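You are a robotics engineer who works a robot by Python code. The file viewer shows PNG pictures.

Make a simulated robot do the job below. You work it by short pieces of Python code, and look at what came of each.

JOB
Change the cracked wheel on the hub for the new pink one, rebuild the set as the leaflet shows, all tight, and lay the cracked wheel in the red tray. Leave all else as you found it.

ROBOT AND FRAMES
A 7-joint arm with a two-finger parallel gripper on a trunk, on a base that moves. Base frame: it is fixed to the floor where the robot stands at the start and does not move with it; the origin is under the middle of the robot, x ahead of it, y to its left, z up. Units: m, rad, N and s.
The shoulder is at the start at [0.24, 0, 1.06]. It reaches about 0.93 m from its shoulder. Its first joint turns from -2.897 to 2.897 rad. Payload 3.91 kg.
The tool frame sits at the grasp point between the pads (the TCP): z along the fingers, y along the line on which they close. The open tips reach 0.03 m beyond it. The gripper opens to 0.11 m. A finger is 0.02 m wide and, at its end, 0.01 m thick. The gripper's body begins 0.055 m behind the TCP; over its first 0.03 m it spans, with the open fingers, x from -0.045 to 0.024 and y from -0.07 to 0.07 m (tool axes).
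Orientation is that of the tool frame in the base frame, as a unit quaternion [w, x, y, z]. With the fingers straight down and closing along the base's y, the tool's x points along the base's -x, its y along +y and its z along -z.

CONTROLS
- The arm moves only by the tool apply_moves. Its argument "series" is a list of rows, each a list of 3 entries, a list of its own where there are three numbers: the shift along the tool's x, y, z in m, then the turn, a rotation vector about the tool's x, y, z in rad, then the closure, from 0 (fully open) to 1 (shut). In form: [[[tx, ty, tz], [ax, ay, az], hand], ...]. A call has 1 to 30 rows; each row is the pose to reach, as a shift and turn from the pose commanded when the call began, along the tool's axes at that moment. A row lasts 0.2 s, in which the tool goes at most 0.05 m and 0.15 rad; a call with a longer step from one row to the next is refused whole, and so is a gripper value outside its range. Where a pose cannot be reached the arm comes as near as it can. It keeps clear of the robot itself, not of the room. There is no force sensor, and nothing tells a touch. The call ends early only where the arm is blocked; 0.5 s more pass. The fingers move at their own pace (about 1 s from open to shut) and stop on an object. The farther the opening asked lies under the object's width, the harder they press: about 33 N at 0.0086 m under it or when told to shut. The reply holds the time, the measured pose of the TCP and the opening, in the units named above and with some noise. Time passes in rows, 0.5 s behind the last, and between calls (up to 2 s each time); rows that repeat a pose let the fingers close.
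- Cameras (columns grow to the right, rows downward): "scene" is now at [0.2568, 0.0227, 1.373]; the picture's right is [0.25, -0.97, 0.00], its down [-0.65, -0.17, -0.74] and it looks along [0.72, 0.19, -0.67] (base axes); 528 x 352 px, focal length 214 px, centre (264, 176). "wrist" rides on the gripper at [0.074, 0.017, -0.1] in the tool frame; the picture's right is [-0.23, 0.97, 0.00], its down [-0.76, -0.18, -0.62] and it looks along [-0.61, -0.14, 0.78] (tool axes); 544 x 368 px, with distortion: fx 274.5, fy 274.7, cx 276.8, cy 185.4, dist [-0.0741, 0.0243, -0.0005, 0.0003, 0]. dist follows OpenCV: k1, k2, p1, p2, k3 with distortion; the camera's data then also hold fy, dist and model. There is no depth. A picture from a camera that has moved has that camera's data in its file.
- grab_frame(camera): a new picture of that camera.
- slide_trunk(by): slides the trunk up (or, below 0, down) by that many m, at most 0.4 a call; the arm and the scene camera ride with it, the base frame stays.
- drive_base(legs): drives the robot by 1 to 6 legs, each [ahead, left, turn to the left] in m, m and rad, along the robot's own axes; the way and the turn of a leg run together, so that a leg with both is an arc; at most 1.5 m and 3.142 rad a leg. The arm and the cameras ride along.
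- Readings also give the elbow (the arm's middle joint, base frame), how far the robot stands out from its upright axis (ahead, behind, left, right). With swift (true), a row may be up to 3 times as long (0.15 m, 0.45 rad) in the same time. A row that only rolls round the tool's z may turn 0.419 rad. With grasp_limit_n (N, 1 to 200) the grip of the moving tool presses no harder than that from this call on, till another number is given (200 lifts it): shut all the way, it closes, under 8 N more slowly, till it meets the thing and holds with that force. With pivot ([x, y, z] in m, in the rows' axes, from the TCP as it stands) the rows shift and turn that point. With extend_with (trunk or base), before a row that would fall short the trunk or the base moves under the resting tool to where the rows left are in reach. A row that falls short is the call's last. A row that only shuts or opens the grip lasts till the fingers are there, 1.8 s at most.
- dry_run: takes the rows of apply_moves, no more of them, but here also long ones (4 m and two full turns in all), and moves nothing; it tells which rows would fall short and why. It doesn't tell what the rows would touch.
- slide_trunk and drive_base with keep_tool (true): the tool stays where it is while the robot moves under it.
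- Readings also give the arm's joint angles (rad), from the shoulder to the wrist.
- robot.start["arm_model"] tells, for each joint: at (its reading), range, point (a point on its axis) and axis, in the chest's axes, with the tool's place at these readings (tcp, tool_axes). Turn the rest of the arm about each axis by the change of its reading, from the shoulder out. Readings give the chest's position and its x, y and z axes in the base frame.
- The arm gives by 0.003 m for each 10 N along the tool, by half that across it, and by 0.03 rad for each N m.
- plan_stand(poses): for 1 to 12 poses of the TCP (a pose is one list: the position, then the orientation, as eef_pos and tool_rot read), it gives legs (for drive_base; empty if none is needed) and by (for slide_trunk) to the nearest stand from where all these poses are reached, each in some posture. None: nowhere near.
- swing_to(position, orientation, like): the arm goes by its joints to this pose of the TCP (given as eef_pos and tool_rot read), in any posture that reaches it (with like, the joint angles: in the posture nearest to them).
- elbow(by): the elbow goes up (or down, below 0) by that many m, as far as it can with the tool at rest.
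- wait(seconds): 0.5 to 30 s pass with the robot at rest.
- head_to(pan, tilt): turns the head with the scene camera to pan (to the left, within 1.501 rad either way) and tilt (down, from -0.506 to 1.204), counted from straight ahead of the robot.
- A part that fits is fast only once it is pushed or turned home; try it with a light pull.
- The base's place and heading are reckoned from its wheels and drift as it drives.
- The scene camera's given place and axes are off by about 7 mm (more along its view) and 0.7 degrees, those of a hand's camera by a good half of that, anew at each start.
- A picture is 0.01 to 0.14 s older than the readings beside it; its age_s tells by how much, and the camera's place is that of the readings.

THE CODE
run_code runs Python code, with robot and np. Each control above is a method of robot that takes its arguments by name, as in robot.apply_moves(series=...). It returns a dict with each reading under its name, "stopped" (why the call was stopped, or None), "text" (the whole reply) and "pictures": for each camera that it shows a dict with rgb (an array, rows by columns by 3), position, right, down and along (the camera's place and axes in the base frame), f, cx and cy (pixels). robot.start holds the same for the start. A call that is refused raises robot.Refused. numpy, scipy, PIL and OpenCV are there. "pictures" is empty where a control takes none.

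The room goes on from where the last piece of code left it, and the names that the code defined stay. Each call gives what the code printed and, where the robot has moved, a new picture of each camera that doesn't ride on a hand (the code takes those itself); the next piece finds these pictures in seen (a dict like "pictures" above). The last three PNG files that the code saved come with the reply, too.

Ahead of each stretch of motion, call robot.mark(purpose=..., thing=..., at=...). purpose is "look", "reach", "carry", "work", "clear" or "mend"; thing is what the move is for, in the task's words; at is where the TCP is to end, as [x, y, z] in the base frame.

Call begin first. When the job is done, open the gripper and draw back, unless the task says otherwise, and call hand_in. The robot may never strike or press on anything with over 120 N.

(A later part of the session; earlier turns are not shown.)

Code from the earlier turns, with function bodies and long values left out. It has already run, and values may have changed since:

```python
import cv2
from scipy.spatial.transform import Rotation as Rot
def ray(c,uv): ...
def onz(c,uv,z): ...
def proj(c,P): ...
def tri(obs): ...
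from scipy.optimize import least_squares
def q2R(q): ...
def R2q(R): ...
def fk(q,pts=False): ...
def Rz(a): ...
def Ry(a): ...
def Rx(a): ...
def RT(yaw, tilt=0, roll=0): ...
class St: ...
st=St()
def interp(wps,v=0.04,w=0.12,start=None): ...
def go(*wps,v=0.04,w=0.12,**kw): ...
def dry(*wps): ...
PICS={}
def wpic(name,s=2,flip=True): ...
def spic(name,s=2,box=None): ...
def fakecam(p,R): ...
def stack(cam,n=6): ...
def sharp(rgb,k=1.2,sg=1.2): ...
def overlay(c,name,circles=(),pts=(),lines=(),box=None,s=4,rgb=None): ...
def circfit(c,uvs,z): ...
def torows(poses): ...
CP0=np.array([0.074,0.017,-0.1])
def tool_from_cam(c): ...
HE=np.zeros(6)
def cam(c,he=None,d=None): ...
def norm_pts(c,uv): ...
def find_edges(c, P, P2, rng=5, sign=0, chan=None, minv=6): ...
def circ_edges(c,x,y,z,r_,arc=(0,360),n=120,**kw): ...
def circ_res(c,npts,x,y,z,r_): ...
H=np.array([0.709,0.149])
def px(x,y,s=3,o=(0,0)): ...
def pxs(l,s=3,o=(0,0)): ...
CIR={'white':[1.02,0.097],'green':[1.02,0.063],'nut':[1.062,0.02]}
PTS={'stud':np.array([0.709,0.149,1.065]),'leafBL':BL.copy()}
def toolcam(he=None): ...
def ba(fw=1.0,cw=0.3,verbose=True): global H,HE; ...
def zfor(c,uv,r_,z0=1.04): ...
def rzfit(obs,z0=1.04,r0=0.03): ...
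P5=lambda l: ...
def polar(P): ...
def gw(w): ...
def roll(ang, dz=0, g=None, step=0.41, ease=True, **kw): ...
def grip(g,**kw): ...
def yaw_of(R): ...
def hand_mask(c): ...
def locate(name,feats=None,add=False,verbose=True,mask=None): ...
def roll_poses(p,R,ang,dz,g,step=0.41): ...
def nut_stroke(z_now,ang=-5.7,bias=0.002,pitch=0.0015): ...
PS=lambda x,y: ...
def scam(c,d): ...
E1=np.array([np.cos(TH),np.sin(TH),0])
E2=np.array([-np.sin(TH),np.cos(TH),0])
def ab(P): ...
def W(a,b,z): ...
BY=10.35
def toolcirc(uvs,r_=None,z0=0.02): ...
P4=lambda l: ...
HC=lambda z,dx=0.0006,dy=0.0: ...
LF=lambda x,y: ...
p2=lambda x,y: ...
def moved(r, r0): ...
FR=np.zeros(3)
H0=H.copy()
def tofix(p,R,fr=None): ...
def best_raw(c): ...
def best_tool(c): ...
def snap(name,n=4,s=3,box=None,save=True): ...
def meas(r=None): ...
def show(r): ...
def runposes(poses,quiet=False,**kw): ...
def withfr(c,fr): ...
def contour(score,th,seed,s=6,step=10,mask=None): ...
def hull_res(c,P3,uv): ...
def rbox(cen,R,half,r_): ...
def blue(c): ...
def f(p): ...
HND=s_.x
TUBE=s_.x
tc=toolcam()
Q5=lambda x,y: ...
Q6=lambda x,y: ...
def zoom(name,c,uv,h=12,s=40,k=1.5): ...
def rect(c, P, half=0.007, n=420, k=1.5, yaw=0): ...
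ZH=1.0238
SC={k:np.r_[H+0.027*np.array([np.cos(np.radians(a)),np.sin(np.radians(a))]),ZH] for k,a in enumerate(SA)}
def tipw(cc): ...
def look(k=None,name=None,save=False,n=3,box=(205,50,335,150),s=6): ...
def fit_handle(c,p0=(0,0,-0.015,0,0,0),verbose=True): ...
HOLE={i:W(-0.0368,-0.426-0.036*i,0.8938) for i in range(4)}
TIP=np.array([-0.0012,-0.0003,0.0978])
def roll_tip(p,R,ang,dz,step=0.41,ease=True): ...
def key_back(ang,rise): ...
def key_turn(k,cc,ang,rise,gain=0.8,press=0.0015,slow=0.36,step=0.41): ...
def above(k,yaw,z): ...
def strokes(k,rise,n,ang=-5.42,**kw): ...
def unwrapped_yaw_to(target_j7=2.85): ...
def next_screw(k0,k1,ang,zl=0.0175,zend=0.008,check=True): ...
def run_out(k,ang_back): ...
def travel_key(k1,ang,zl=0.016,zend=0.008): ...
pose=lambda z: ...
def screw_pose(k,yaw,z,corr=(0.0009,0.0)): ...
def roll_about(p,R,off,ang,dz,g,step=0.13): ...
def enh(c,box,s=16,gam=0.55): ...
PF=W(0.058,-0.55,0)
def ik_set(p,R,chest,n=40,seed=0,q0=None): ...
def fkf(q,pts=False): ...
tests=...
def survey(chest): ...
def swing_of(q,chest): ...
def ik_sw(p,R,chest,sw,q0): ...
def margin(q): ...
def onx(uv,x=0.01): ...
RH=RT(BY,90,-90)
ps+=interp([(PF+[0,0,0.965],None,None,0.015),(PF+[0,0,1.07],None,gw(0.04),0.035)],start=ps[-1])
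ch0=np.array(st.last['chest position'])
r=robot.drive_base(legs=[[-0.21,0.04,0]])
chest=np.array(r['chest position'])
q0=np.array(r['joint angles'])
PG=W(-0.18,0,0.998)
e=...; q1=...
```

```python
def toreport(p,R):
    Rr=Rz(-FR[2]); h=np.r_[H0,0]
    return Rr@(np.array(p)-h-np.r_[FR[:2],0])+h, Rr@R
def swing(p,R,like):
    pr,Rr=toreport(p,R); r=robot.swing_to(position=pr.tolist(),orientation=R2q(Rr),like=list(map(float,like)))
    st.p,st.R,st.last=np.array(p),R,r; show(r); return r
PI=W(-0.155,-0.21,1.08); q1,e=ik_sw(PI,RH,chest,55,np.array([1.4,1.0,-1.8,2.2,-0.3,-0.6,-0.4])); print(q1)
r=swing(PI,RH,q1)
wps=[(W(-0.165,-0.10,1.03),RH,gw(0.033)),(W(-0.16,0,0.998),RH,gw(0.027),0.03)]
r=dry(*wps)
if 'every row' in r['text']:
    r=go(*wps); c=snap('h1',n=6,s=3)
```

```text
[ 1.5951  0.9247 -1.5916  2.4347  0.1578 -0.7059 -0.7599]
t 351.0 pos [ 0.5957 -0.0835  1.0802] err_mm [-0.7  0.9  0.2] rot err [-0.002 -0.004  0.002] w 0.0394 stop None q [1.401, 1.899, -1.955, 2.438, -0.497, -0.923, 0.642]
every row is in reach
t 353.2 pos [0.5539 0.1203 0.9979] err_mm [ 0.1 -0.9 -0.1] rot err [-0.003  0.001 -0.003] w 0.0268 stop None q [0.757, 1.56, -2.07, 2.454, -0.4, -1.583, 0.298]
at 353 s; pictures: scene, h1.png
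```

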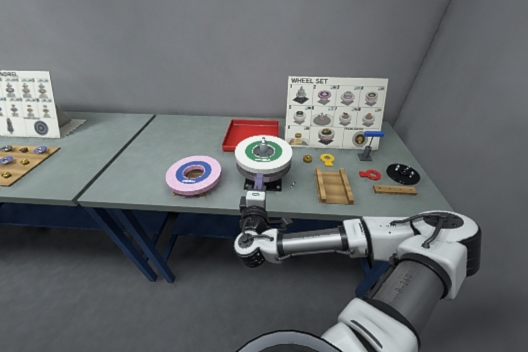

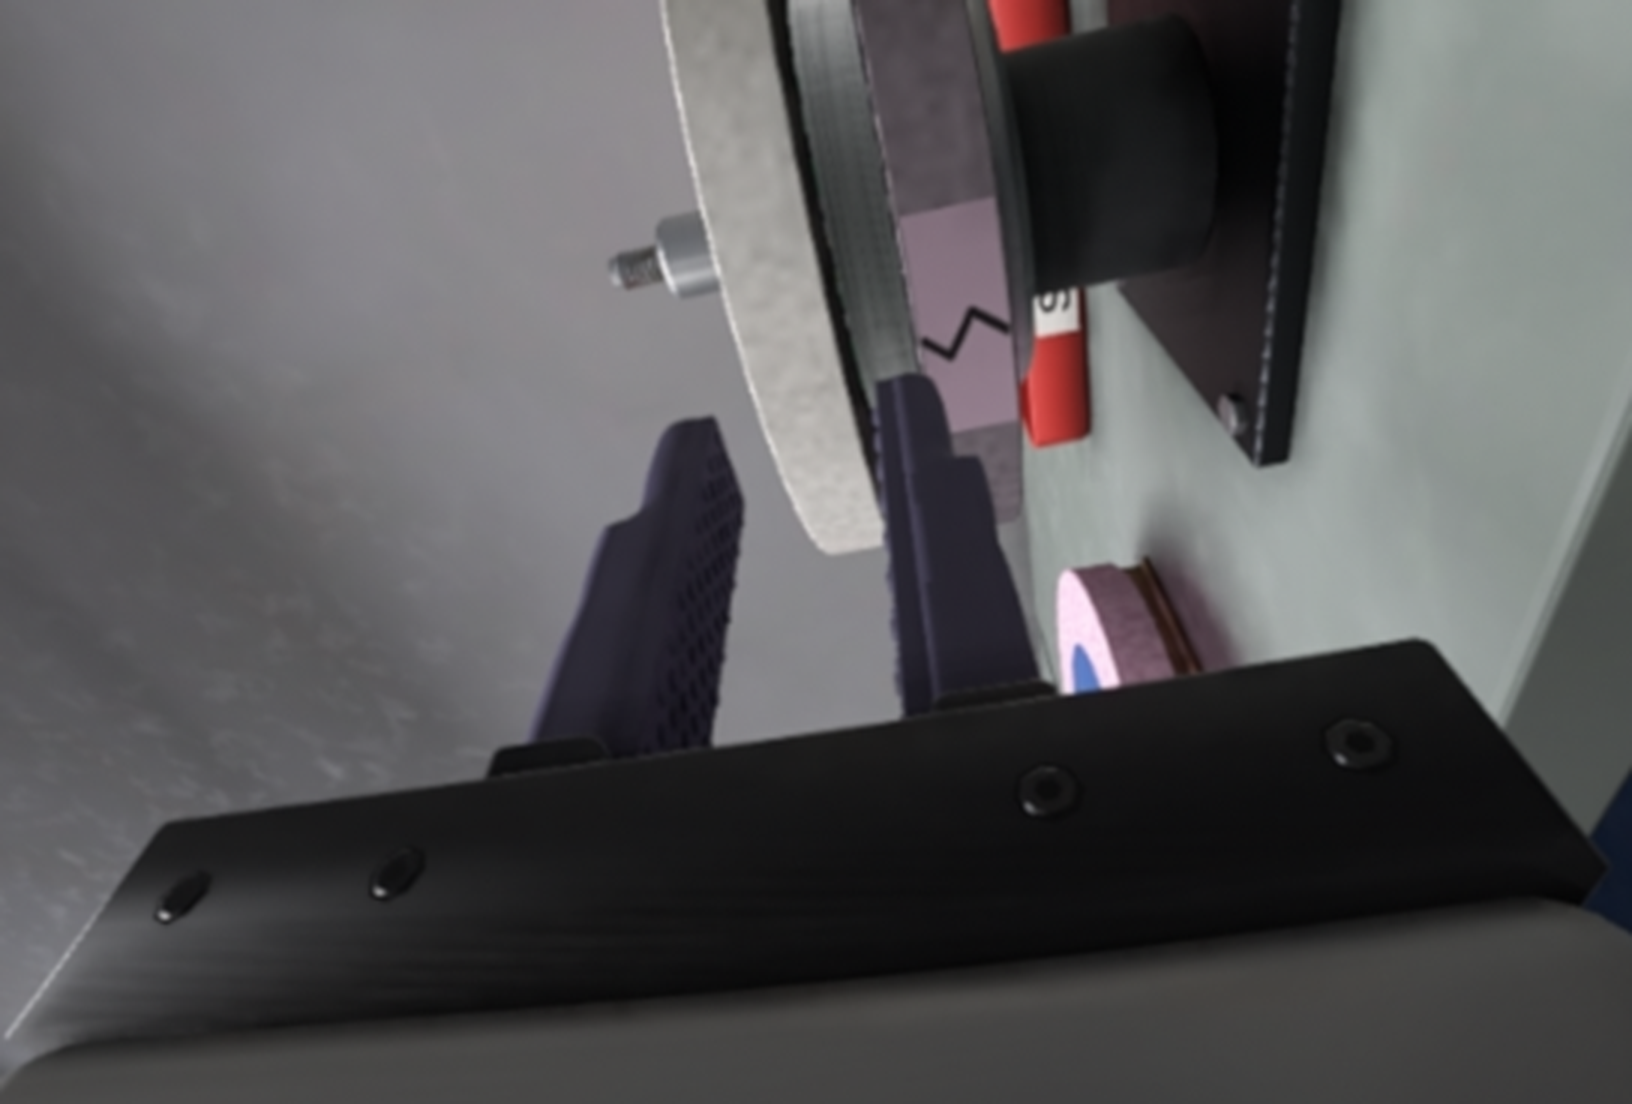

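```python
def oncyl(c,uv,r_,cen=None):
    cen=H if cen is None else np.array(cen)[:2]
    o,d=ray(c,uv); a=d[:2]@d[:2]; b=(o[:2]-cen)@d[:2]; cc_=(o[:2]-cen)@(o[:2]-cen)-r_**2; D=b*b-a*cc_
    return o+d*(-b-np.sqrt(max(D,0)))/a
c=cam(PICS['h1']); print(ab(c['position']))
for nm,l in [('w top',[(662,10),(698,210),(735,350),(790,510)]),('w bot',[(768,10),(805,200),(845,380)]),('c top',[(854,10),(900,215),(920,360)]),('c bot',[(966,10),(995,198),(1018,420)])]:
    print(nm,[round(oncyl(c,px(*u_),0.1)[2],4) for u_ in l])
print('spacer top/bot',[round(oncyl(c,px(*u_),0.055)[2],4) for u_ in [(790,10),(830,220)]])
print('stud',(proj(c,[PTS['stud'],np.r_[H,1.043]])+.5)*3)
overlay(c,'a.png',circles=[(*H,1.008,0.1),(*H,0.988,0.1),(*H,0.973,0.1),(*H,0.95,0.1),(*H,1.0604,0.005),(*H,1.043,0.012)],pts=[W(-0.07,0.07,0.888),W(-0.07,0.07,0.88)],box=(190,0,460,200),s=6)
```

```text
[-0.2568 -0.0722  0.977 ]
w top [np.float64(1.0113), np.float64(1.0117), np.float64(1.0116), np.float64(1.0118)]
w bot [np.float64(0.9913), np.float64(0.9912), np.float64(0.9911)]
c top [np.float64(0.9757), np.float64(0.9742), np.float64(0.9752)]
c bot [np.float64(0.956), np.float64(0.9563), np.float64(0.9565)]
spacer top/bot [np.float64(0.9919), np.float64(0.9901)]
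stud [[626.245  279.3767]
 [678.1608 266.8285]]
at 353 s; pictures: a.png
```

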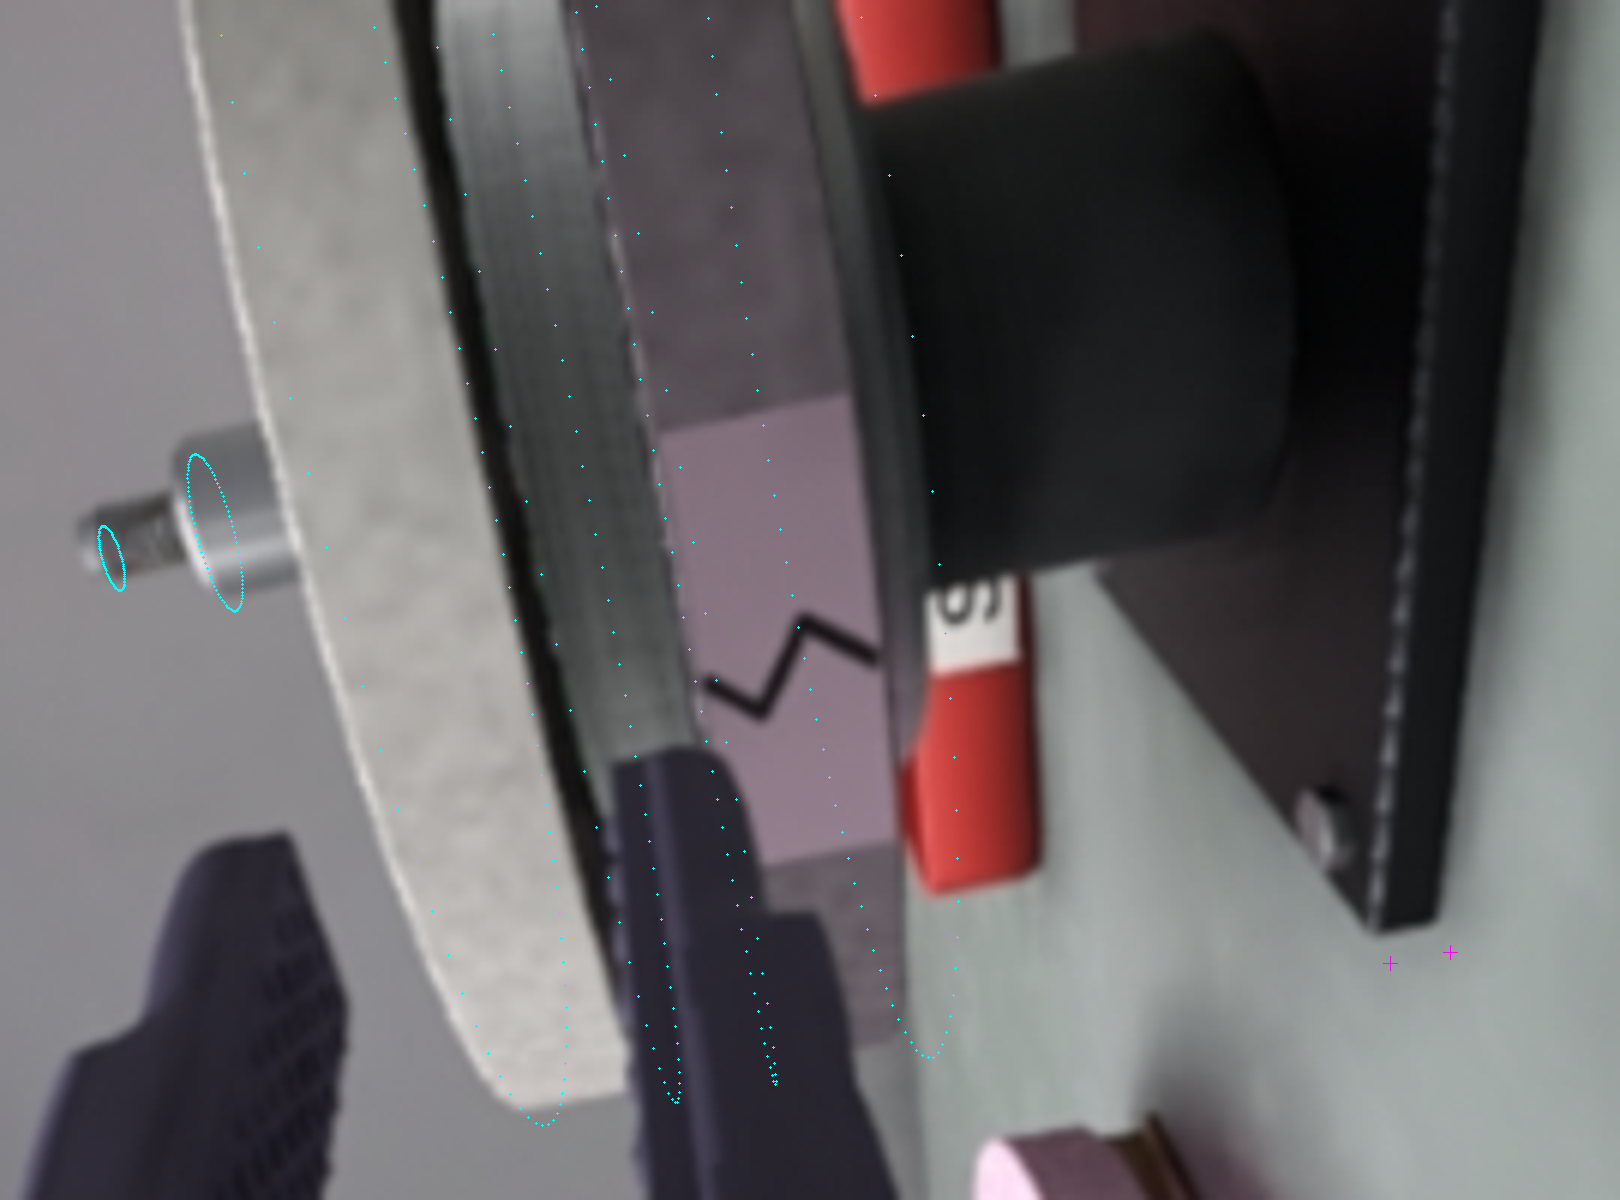

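```python
def cyl(cen,z0,z1,r_,n=72):
    t=np.linspace(0,2*np.pi,n,endpoint=False); U=np.c_[cen[0]+r_*np.cos(t),cen[1]+r_*np.sin(t)]
    return np.r_[np.c_[U,np.full(n,z0)],np.c_[U,np.full(n,z1)]]
B6=lambda l:pxs(l,6,(190,0))
post=B6([(220,431),(255,423),(265,588),(295,582)]); stud=B6([(130,502),(150,571)]); col=B6([(950,86),(1150,42),(980,581),(1180,545)]); wl=B6([(560,1101),(610,1091)])
wtop=B6([(180,0),(228,280),(300,570),(400,890),(480,1075)]); wbot=B6([(389,0),(450,350),(530,690),(590,930)])
def f(p):
    cen=H+p[:2]
    return np.r_[hull_res(c,cyl(cen,1.0,1.05,0.012),post),hull_res(c,cyl(cen,1.04,1.07,0.005),stud),hull_res(c,cyl(cen,0.88,0.96,p[2]),col),hull_res(c,cyl(cen,0.98,1.02,0.1),wl),
       [(oncyl(c,u_,0.1,cen)[2]-p[3])*1500 for u_ in wtop],[(oncyl(c,u_,0.1,cen)[2]-p[3]+0.02)*1500 for u_ in wbot]]
s_=least_squares(f,[0,0,0.035,1.011],x_scale=1e-3); print(s_.x,ab(np.r_[H+s_.x[:2],0]),s_.fun.round(1))
```

```text
[ 0.0036 -0.0009  0.0343  1.0119] [ 0.0034 -0.0015  0.    ] [ 0.2  0.1  0.2  0.3  0.2  0.7  0.4  0.  -0.6  0.1  0.2 -0.  -0.1  0.2
 -0.3 -0.6  0.  -0.   0.8 -0.   0. ]
at 353 s; pictures: none, as the robot has not moved
```

```python
DZ=0.0035; HE[2]-=DZ
for k in CIR: CIR[k][0]+=DZ
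for k in PTS: PTS[k][2]+=DZ
for k in SC: SC[k][2]+=DZ
for k in HOLE: HOLE[k][2]+=DZ
ZH+=DZ; TUBE[2]+=DZ; HND[2]+=DZ; TIP[2]-=DZ; ZT=0.8835; FT=0.0265; tc=toolcam()
def hand_mask(c):
    tc=toolcam(); m=np.zeros((368,544),np.uint8); w=c['w']/2
    cv2.fillPoly(m,[np.array([(0,340),(55,262),(480,203),(544,280),(544,368),(0,368)])],1)
    for sg in (-1,1):
        P=[(x,sg*(w+y),z) for x in (-.012,.012) for y,z in [(-.001,FT+.001),(.012,FT+.001),(.016,0.0),(.025,-.06),(-.001,-.06)]]
        cv2.fillConvexPoly(m,cv2.convexHull(proj(tc,P).round().astype(np.int32)),1)
    return cv2.dilate(m,np.ones((7,7),np.uint8))>0
c=cam(PICS['h1']); s_=least_squares(f,[0,0,0.035,1.011],x_scale=1e-3); print(s_.x,ab(np.r_[H+s_.x[:2],0]))
FR[:2]=-s_.x[:2]; st.p=st.p+np.r_[FR[:2],0]; print(FR,ab(st.p),ab(c['tp']))
ZW=1.0018
r=go((W(-0.135,0,ZW+0.0003),RH,gw(0.0235),0.013),(W(-0.112,0,ZW+0.0003),RH,gw(0.0235),0.008))
c=snap('h2',n=6,box=(190,0,460,240),s=5)
```

```text
[ 0.0002 -0.0015  0.0343  1.0119] [-0.0001 -0.0015  0.    ]
[-0.0002  0.0015  0.    ] [-0.1599  0.0015  0.998 ] [-0.1601 -0.0006  0.998 ]
t 354.6 pos [0.6013 0.1301 1.0015] err_mm [ 0.3  0.2 -0.6] rot err [-0.001  0.001 -0.003] w 0.0234 stop None q [0.735, 1.578, -2.009, 2.328, -0.34, -1.468, 0.319]
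at 355 s; pictures: scene, h2.png
```

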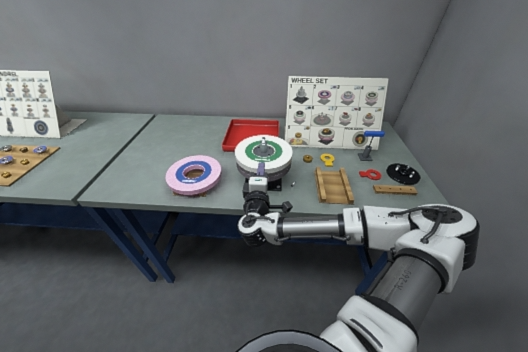

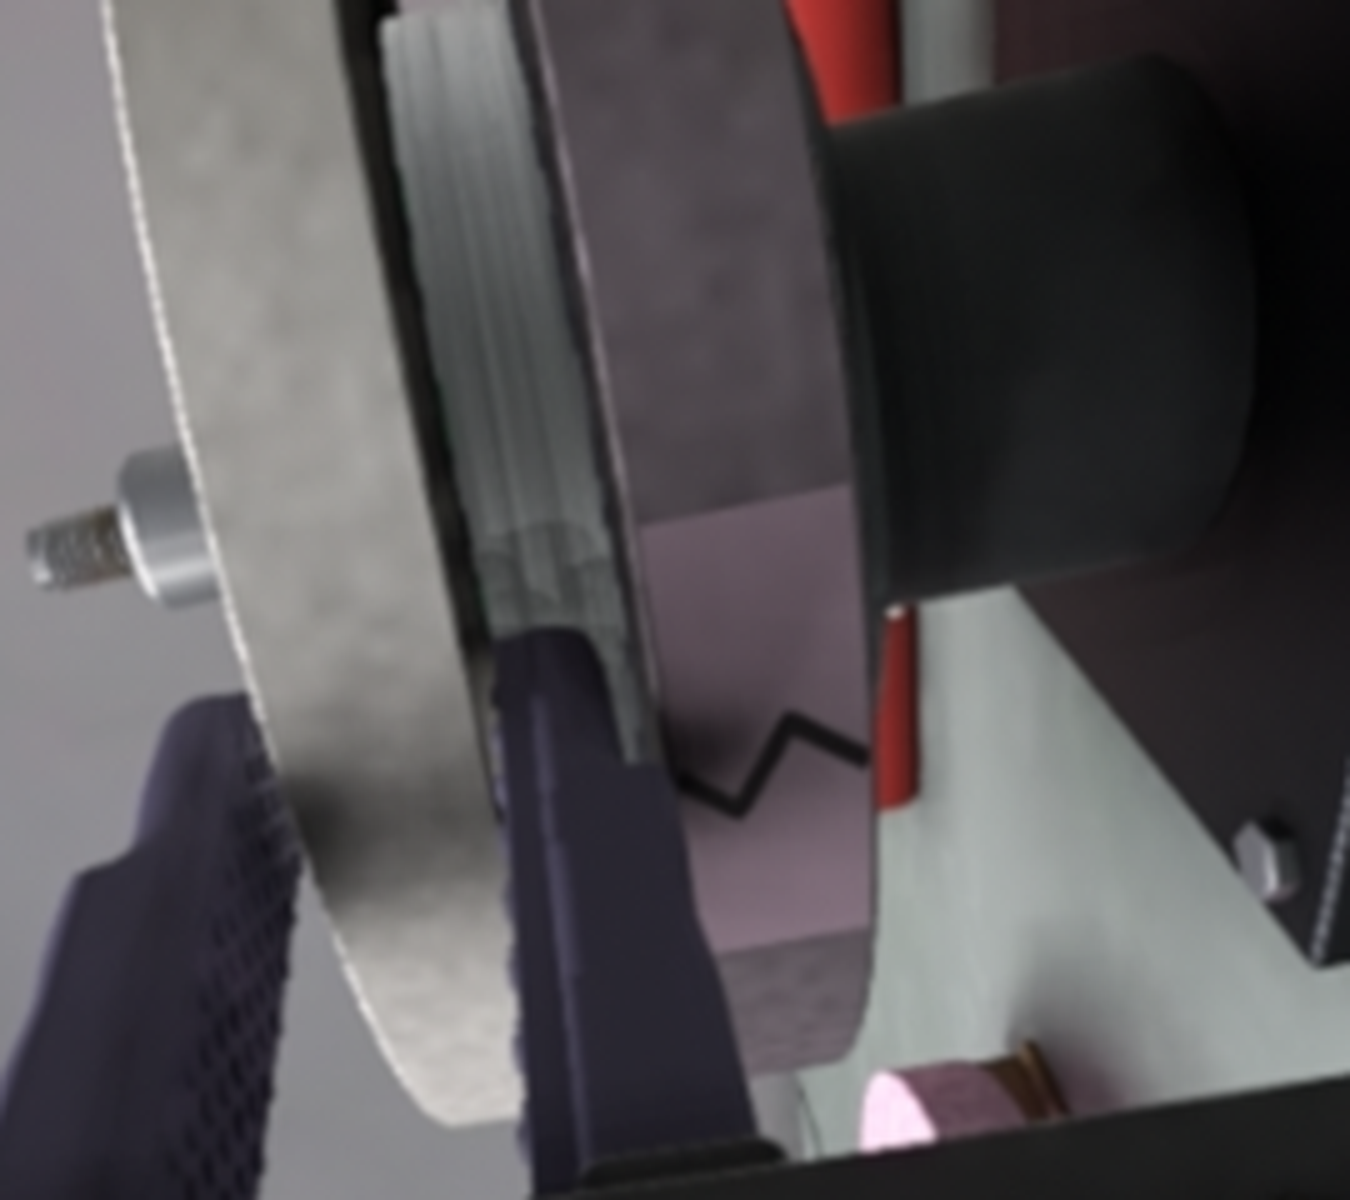

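```python
c=cam(PICS['h2']); B5=lambda l:pxs(l,5,(190,0))
print(c['tp'],ab(c['tp']))
for nm,l in [('w top',[(100,0),(185,445),(245,690),(350,990)]),('w bot',[(331,0),(405,380),(470,680)]),('c top',[(534,0),(590,270),(640,530)]),('c bot',[(815,100),(848,484),(870,800)])]:
    print(nm,[round(oncyl(c,u_,0.1)[2]-c['tp'][2],4) for u_ in B5(l)])
print('spacer r',least_squares(lambda p:hull_res(c,cyl(H,0.96,1.0,p[0]),B5([(410,15),(480,4)])),[0.055],x_scale=1e-3).x)
```

```text
[0.6019 0.13   1.0016] [-0.1111 -0.      1.0016]
w top [np.float64(0.0093), np.float64(0.0091), np.float64(0.0095), np.float64(0.0096)]
w bot [np.float64(-0.0106), np.float64(-0.0108), np.float64(-0.0109)]
c top [np.float64(-0.0271), np.float64(-0.0276), np.float64(-0.0281)]
c bot [np.float64(-0.0477), np.float64(-0.046), np.float64(-0.0461)]
spacer r [0.0592]
at 355 s; pictures: none, as the robot has not moved
```

```python
r=go((W(-0.0915,0,ZW+0.0002),RH,None,0.005))
if abs(ab(meas()[0])[0]+0.0915)<0.002:
    r=grip(1.0)
c=snap('h3',n=8,s=3)
```

```text
t 356.0 pos [0.6211 0.134  1.002 ] err_mm [-0.1  0.5  0. ] rot err [-0.001 -0.001 -0.003] w 0.0234 stop None q [0.719, 1.574, -1.99, 2.271, -0.326, -1.424, 0.321]
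t 357.4 pos [0.6212 0.134  1.0017] err_mm [ 0.   0.5 -0.3] rot err [ 0.001  0.005 -0.003] w 0.0201 stop None q [0.719, 1.574, -1.988, 2.272, -0.319, -1.424, 0.319]
at 357 s; pictures: scene, h3.png
```

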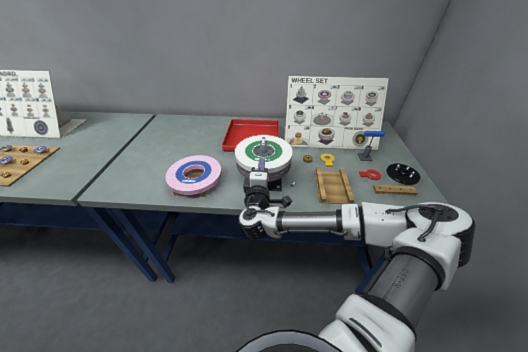

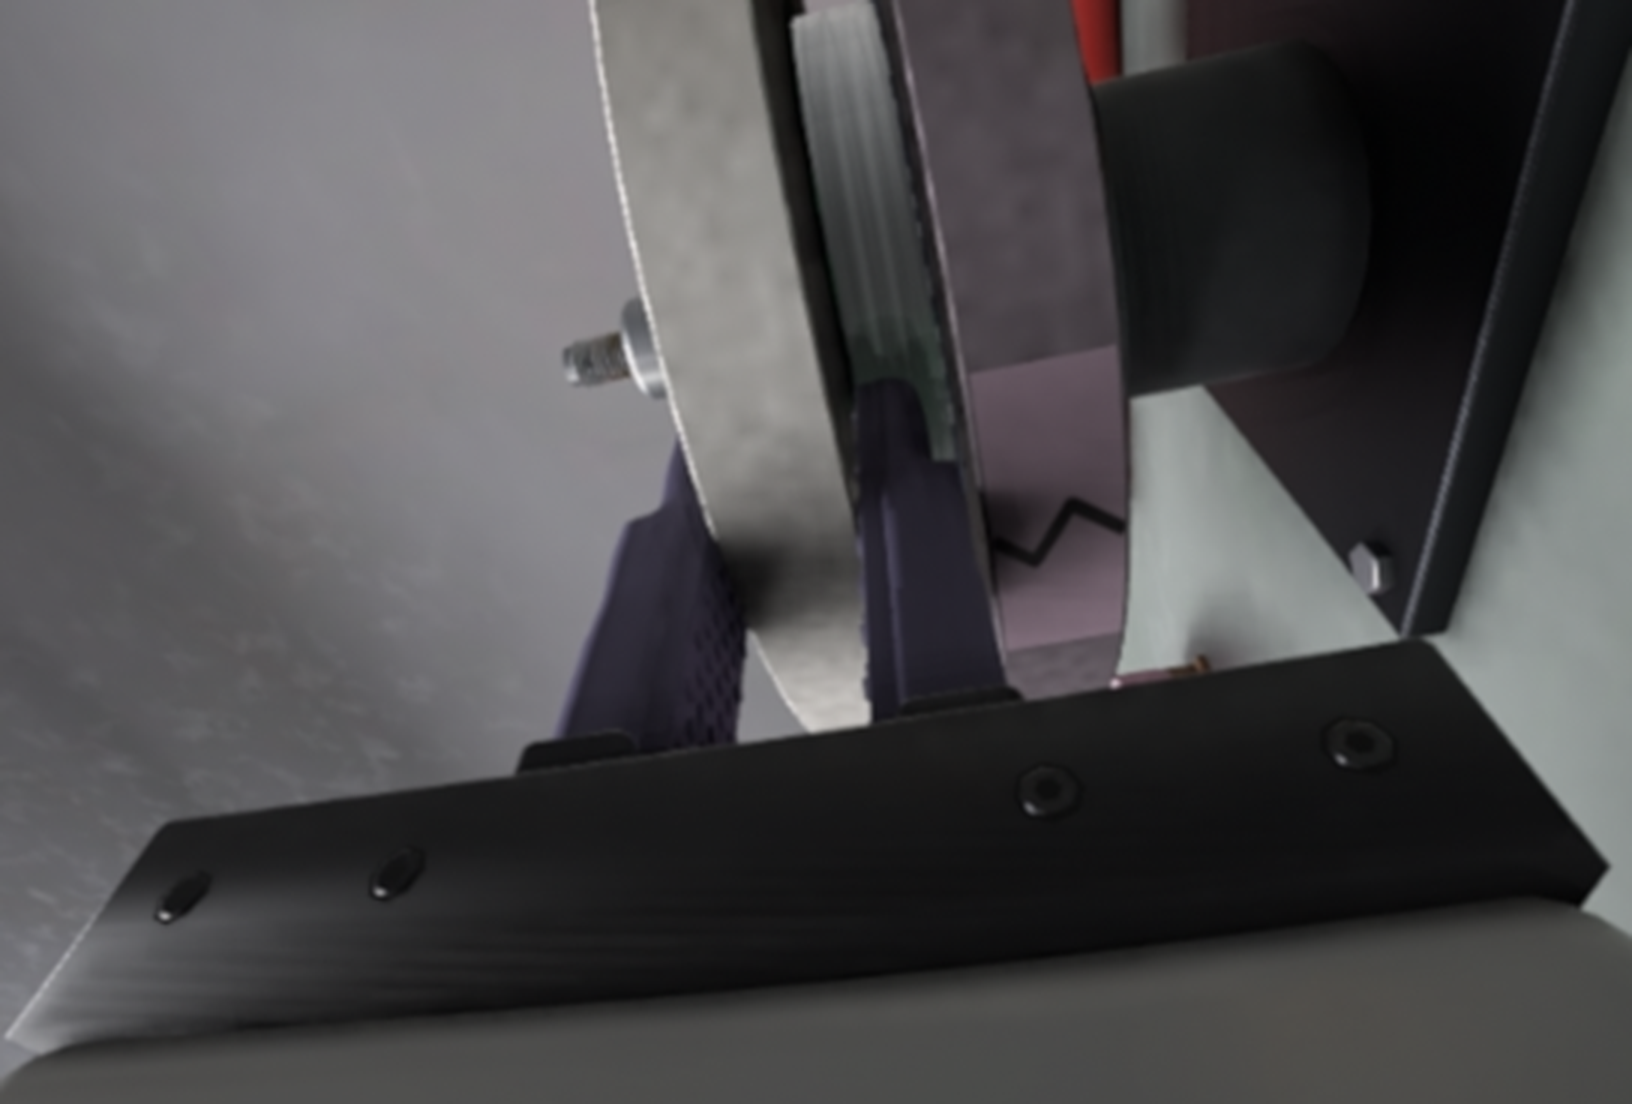

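```python
def pitched(th,R=None,roll=0.0): return Rot.from_rotvec(-E2*th+E1*roll).as_matrix()@(RH if R is None else R)
def wheel_frame(p):   # p: centre in the tool frame, droop, side tilt; wheel's axis = -y of the tool (up)
    return np.array(p[:3]),Rx(-p[3])@Rz(p[4])
def rim(p,side,t,r_=0.1,h=0.01):
    cen,Rw=wheel_frame(p); t=np.radians(t)   # t=0: toward the hand; + toward the camera's side
    return cen+np.c_[r_*np.sin(t),np.full(len(t),-side*h),-r_*np.cos(t)]@Rw.T
def curve_res(c,P3,uv):
    q=proj(c,P3); a,b=q[:-1],q[1:]; d=b-a; L=np.linalg.norm(d,axis=1); out=[]
    for u_ in uv:
        s_=np.clip(((u_-a)*d).sum(1)/L**2,0,1); D=np.linalg.norm(a+d*s_[:,None]-u_,axis=1); i=D.argmin()
        out.append((d[i,0]*(u_-a[i])[1]-d[i,1]*(u_-a[i])[0])/L[i])
    return np.array(out)
def fit_wheel(name,p0,far=None,show_=True,free=(1,3,4),rngs=(4,2),signs=(1,-1,1)):
    c=dict(tc); c['rgb']=PICS[name]['rgb']; p=np.array(p0,float); m=hand_mask(PICS[name]); free=list(free)
    specs=[(1,np.linspace(8,42,30),signs[0]),(-1,np.linspace(12,42,30),signs[1])]+([(-1,np.linspace(far[0],far[1],14),signs[2])] if far else [])
    for rng in rngs:
        obs=[]
        for side,t,sg in specs:
            P=rim(p,side,t); e=find_edges(c,P,P+[0,0.001,0],rng=rng,sign=sg,minv=4)
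            obs.append(e)
        def f(x):
            q=p.copy(); q[free]=x
            return np.r_[np.concatenate([curve_res(c,rim(q,s_[0],np.linspace(s_[1][0]-8,s_[1][-1]+8,60)),e) for s_,e in zip(specs,obs) if len(e)]),(x-np.array(p0)[free])/np.array([.002,.005,.002,.1,.02])[free]*0.3]
        s_=least_squares(f,p[free],x_scale=1e-3,loss='cauchy',f_scale=0.4); p[free]=s_.x
    if show_:
        print(name,'wheel in tool',p,[len(e) for e in obs],'rms',np.std(s_.fun).round(2))
        overlay(c,name+'o.png',lines=[rim(p,s__,np.linspace(-60,180,80)) for s__ in (1,-1)],box=(170,0,420,250),s=5)
    return p
PW0=fit_wheel('h3',[0,0,0.0912,0,0],far=None,show_=True)
WG=(st.p.copy(),st.R.copy())
robot.mark(purpose='carry',thing='white wheel to the empty rest',at=W(-0.125,-0.26,0.915).tolist())
r=go((WG[0]+[0,0,0.002],pitched(0.02),1.0),(WG[0]+[0,0,0.004],pitched(0.04),1.0),(WG[0]+[0,0,0.006],pitched(0.042),1.0))
c=snap('h4',n=8,box=(170,0,420,250),s=5)
```

```text
h3 wheel in tool [ 0.     -0.0003  0.0912  0.0012  0.0012] [30, 30] rms 0.2
t 358.3 pos [0.6212 0.1336 1.0057] err_mm [ 0.   0.1 -2.3] rot err [-0.003  0.038 -0.004] w 0.0201 stop None q [0.723, 1.574, -1.983, 2.274, -0.326, -1.426, 0.319]
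at 358 s; pictures: scene, h3o.png, h4.png
```

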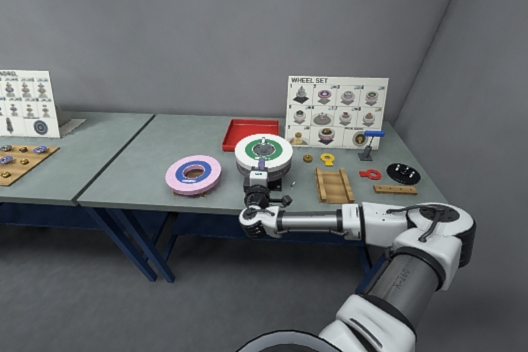

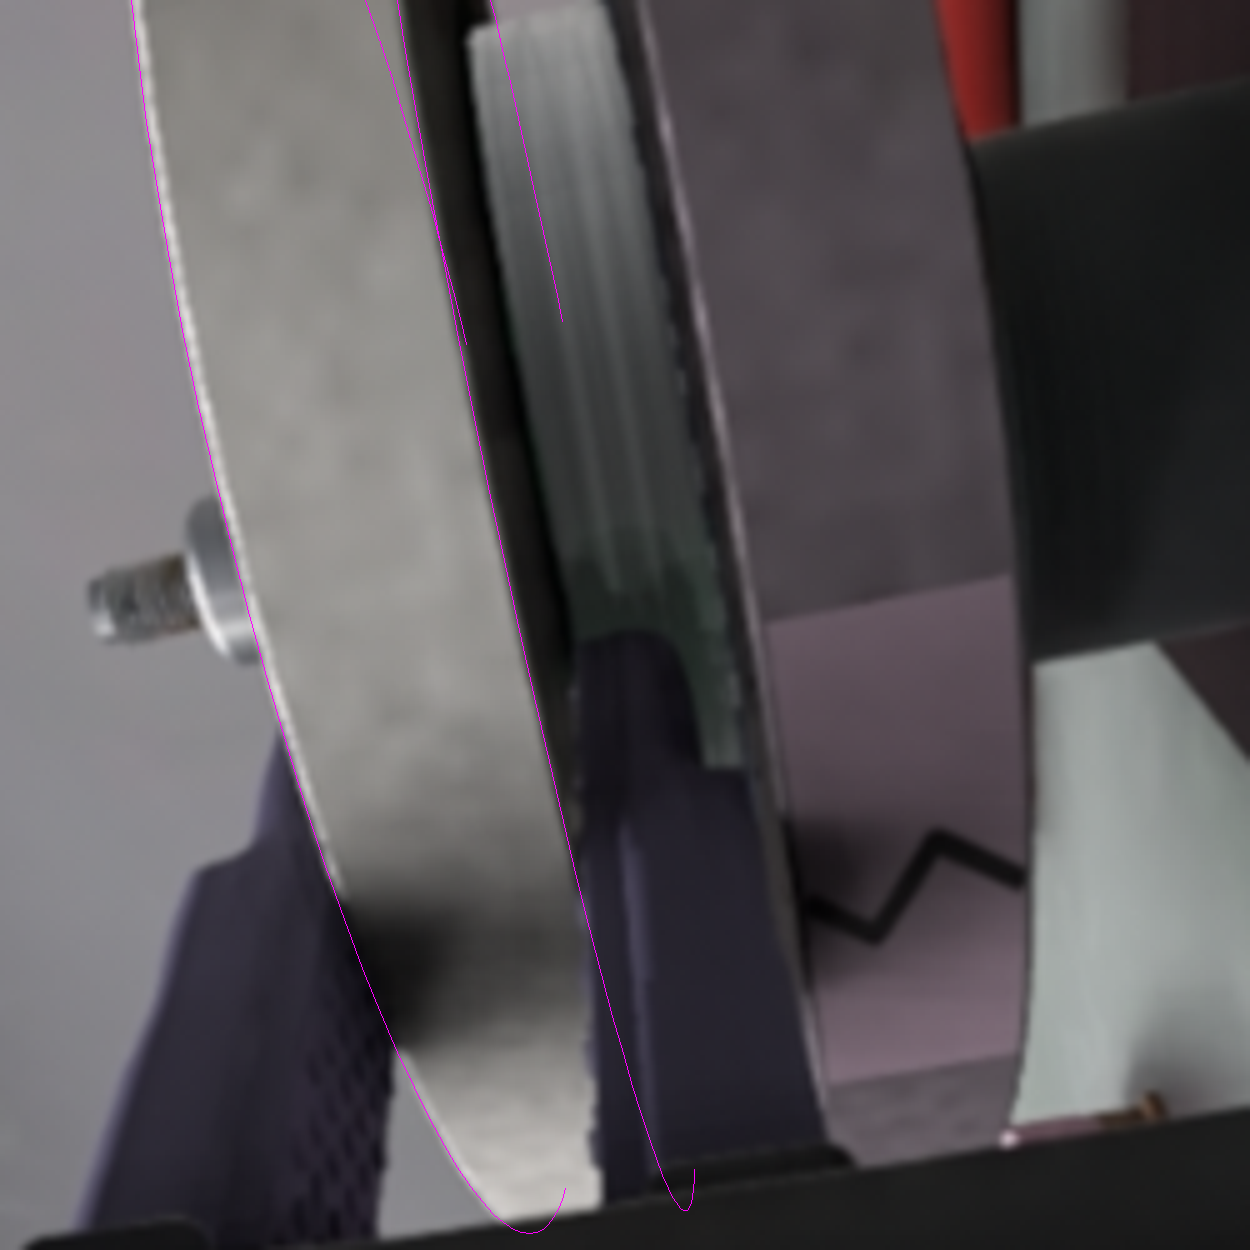

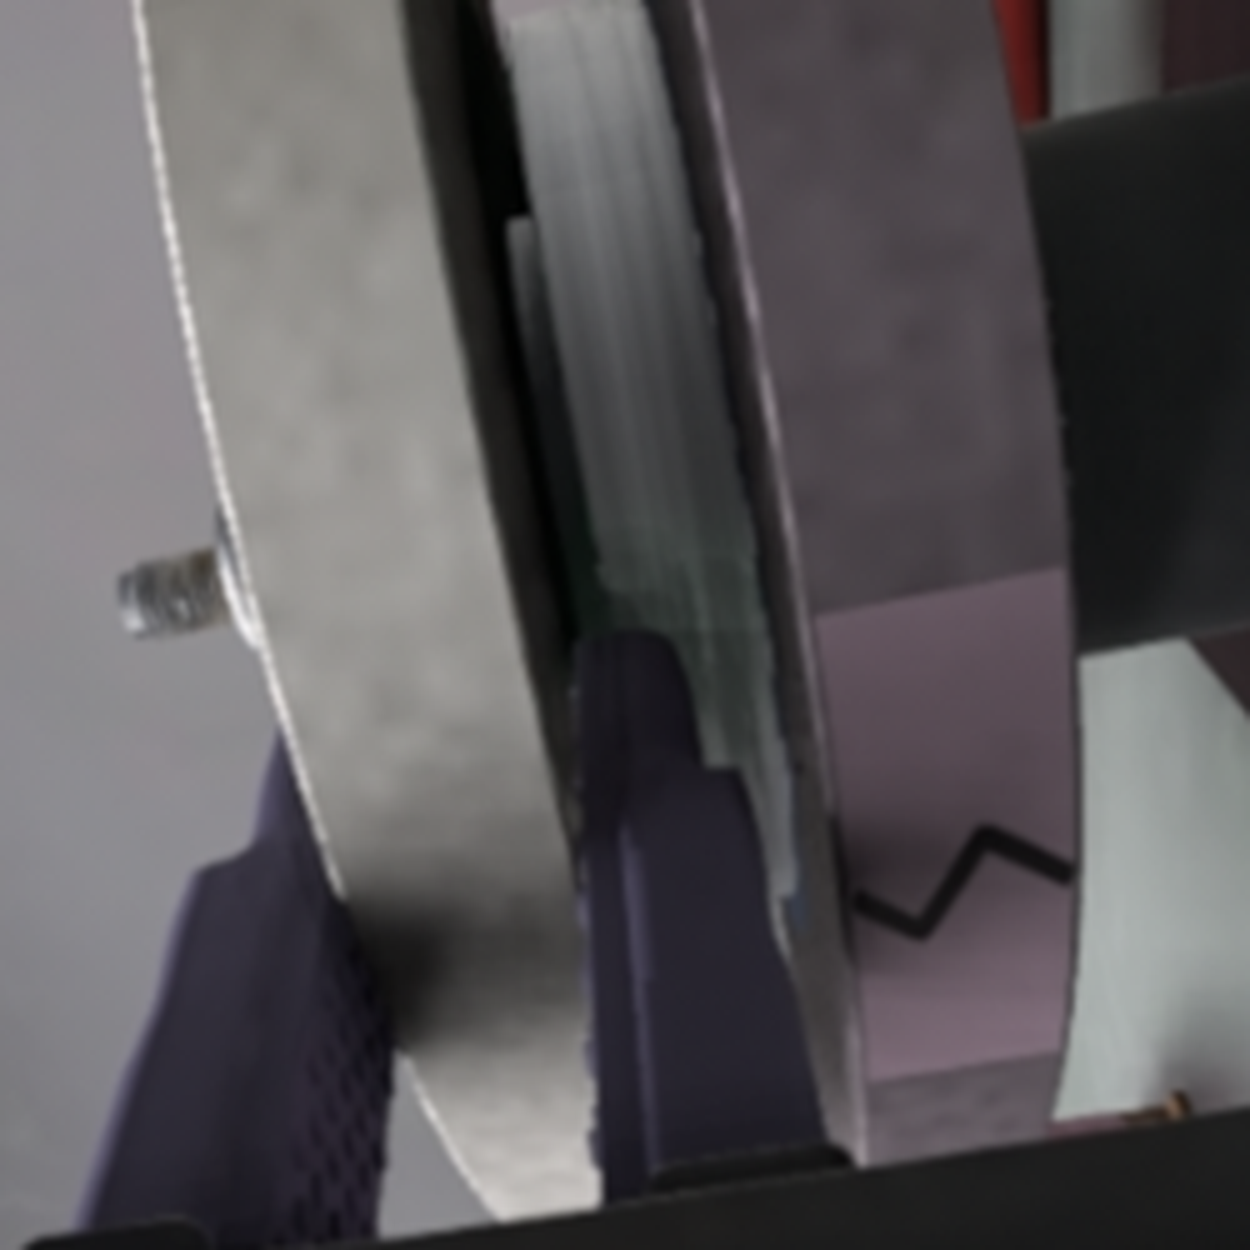

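```python
def wheel_world(name,p):
    cc=cam(PICS[name]); cen,Rw=wheel_frame(p); n=cc['tR']@Rw@np.array([0,-1.,0]); C=cc['tp']+cc['tR']@cen
    print(name,'centre',ab(C),'droop (far side down)',round(n@E1,4),'left side down',round(n@E2,4)); return C,n
wheel_world('h3',PW0)
PW1=fit_wheel('h4',PW0); wheel_world('h4',PW1)
```

```text
h3 centre [-0.0002  0.0008  1.0013] droop (far side down) 0.0061 left side down -0.0004
h4 wheel in tool [ 0.      0.0004  0.0912  0.0079 -0.0014] [28, 30] rms 0.19
h4 centre [0.0005 0.     1.0056] droop (far side down) 0.0033 left side down -0.0013
at 358 s; pictures: h4o.png
```

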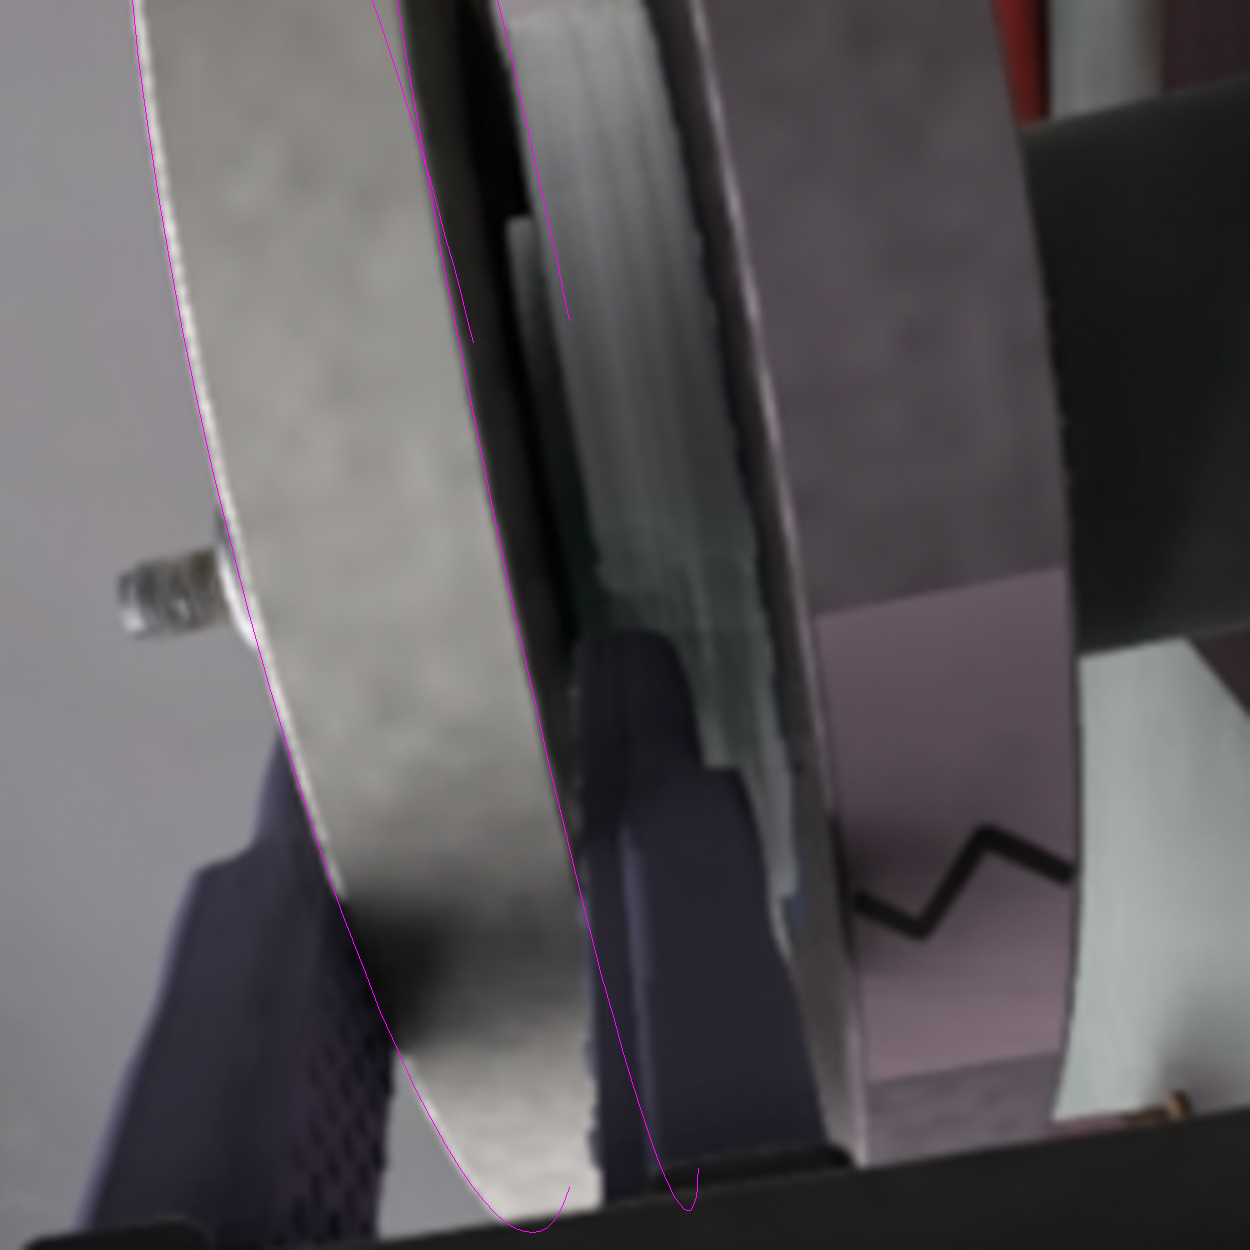

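```python
r=go((WG[0]+[0,0,0.034],None,1.0,0.004))
c=snap('h5',n=8,box=(170,0,450,250),s=5); PW2=fit_wheel('h5',PW1,show_=False); print(PW2); wheel_world('h5',PW2)
```

```text
t 360.7 pos [0.6209 0.1347 1.0368] err_mm [-0.3  1.2  0.8] rot err [-0.002 -0.    -0.   ] w 0.0201 stop None q [0.733, 1.588, -1.95, 2.29, -0.332, -1.429, 0.302]
[ 0.      0.0021  0.0912  0.0239 -0.0087]
h5 centre [-0.0001  0.0002  1.0381] droop (far side down) -0.0176 left side down 0.0113
at 361 s; pictures: scene, h5.png
```

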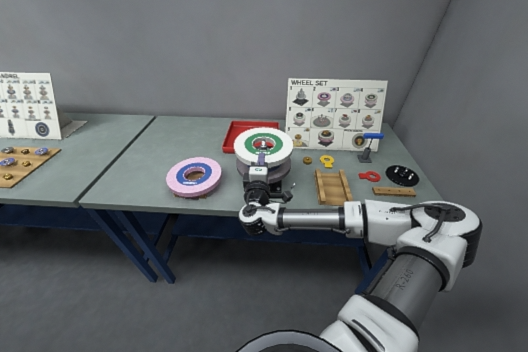

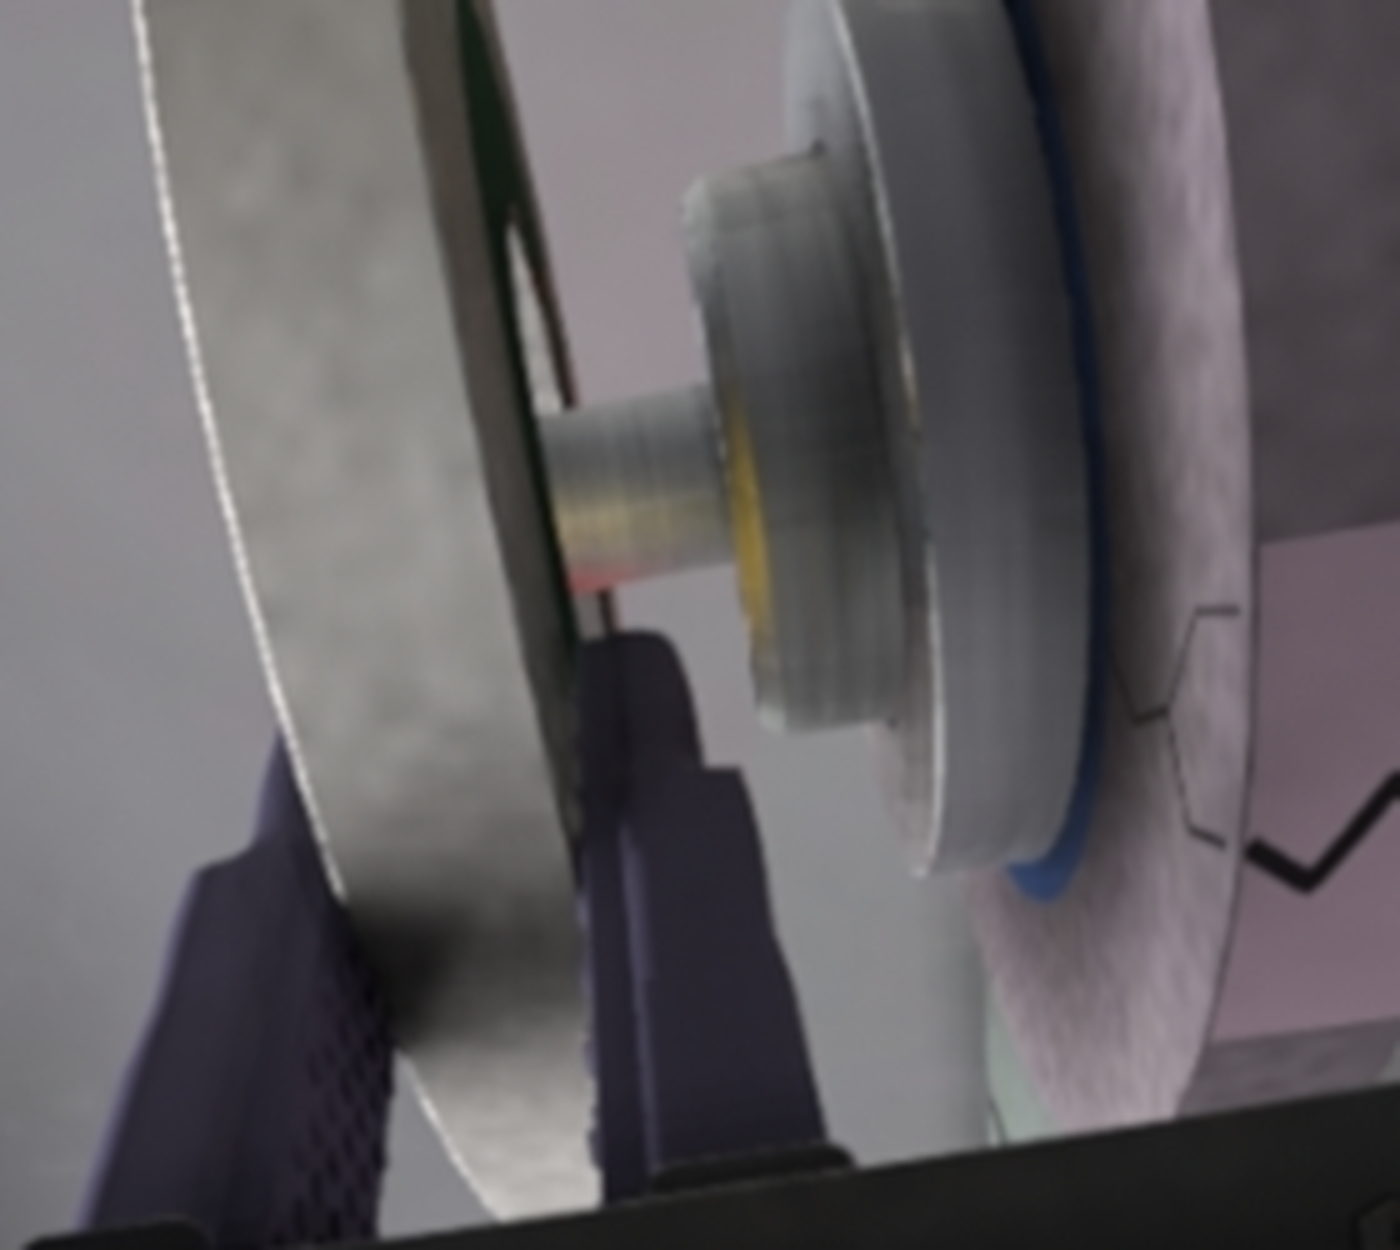

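```python
PW2=fit_wheel('h5',PW1,far=(128,160),show_=True); wheel_world('h5',PW2)
c1_=cam(PICS['h1']); c1_['position']=c1_['position']+np.r_[FR[:2],0]
print('edge',[ab(onz(c1_,px(*u_),ZT)) for u_ in [(1628,420),(1570,560),(1510,715)]])
c=cam(PICS['h5']); B7=lambda l:pxs(l,5,(170,0))
sl=B7([(730,168),(800,152),(800,730),(860,725)]); po=B7([(600,403),(690,387),(620,586),(720,569)]); sp=B7([(950,872),(1010,865)])
s_=least_squares(lambda p:np.r_[hull_res(c,cyl(H+p[:2],0.98,1.02,p[2]),sl),hull_res(c,cyl(H+p[:2],1.0,1.05,p[3]),po),hull_res(c,cyl(H+p[:2],0.96,1.0,p[4]),sp),p[:2]/0.002],[0,0,0.038,0.012,0.06],x_scale=1e-3); print(s_.x,s_.fun.round(1))
cen=H+s_.x[:2]
print('sleeve top',[round(oncyl(c,u_,0.035,cen)[2],4) for u_ in B7([(700,310),(725,500),(745,640)])],'spacer top',[round(oncyl(c,u_,s_.x[4],cen)[2],4) for u_ in B7([(850,50),(900,330),(935,640)])],'bottom',[round(oncyl(c,u_,s_.x[4],cen)[2],4) for u_ in B7([(1020,70),(1075,330),(1090,640)])])
cf=cam(PICS['f9']); print('edge right',[ab(onz(cf,px(*u_,2),ZT)) for u_ in [(30,8),(268,360)]])
```

```text
h5 wheel in tool [ 0.     -0.0004  0.0912  0.0014  0.0013] [30, 30, 6] rms 0.22
h5 centre [-0.0002  0.0002  1.0405] droop (far side down) -0.0402 left side down 0.0013
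edge [array([-0.1656,  0.0019,  0.8835]), array([-0.1658,  0.0263,  0.8835]), array([-0.167 ,  0.0611,  0.8835])]
[-0.0001  0.0001  0.0378  0.0126  0.0603] [ 0.2  0.3 -0.8  0.2 -0.  -0.6  0.1  0.5 -0.2  0.2 -0.   0. ]
sleeve top [np.float64(1.0087), np.float64(1.0093), np.float64(1.0094)] spacer top [np.float64(0.9904), np.float64(0.9907), np.float64(0.9905)] bottom [np.float64(0.9753), np.float64(0.9747), np.float64(0.9747)]
edge right [array([-0.1558, -0.4413,  0.8835]), array([-0.1519, -0.6458,  0.8835])]
at 361 s; pictures: h5o.png
```

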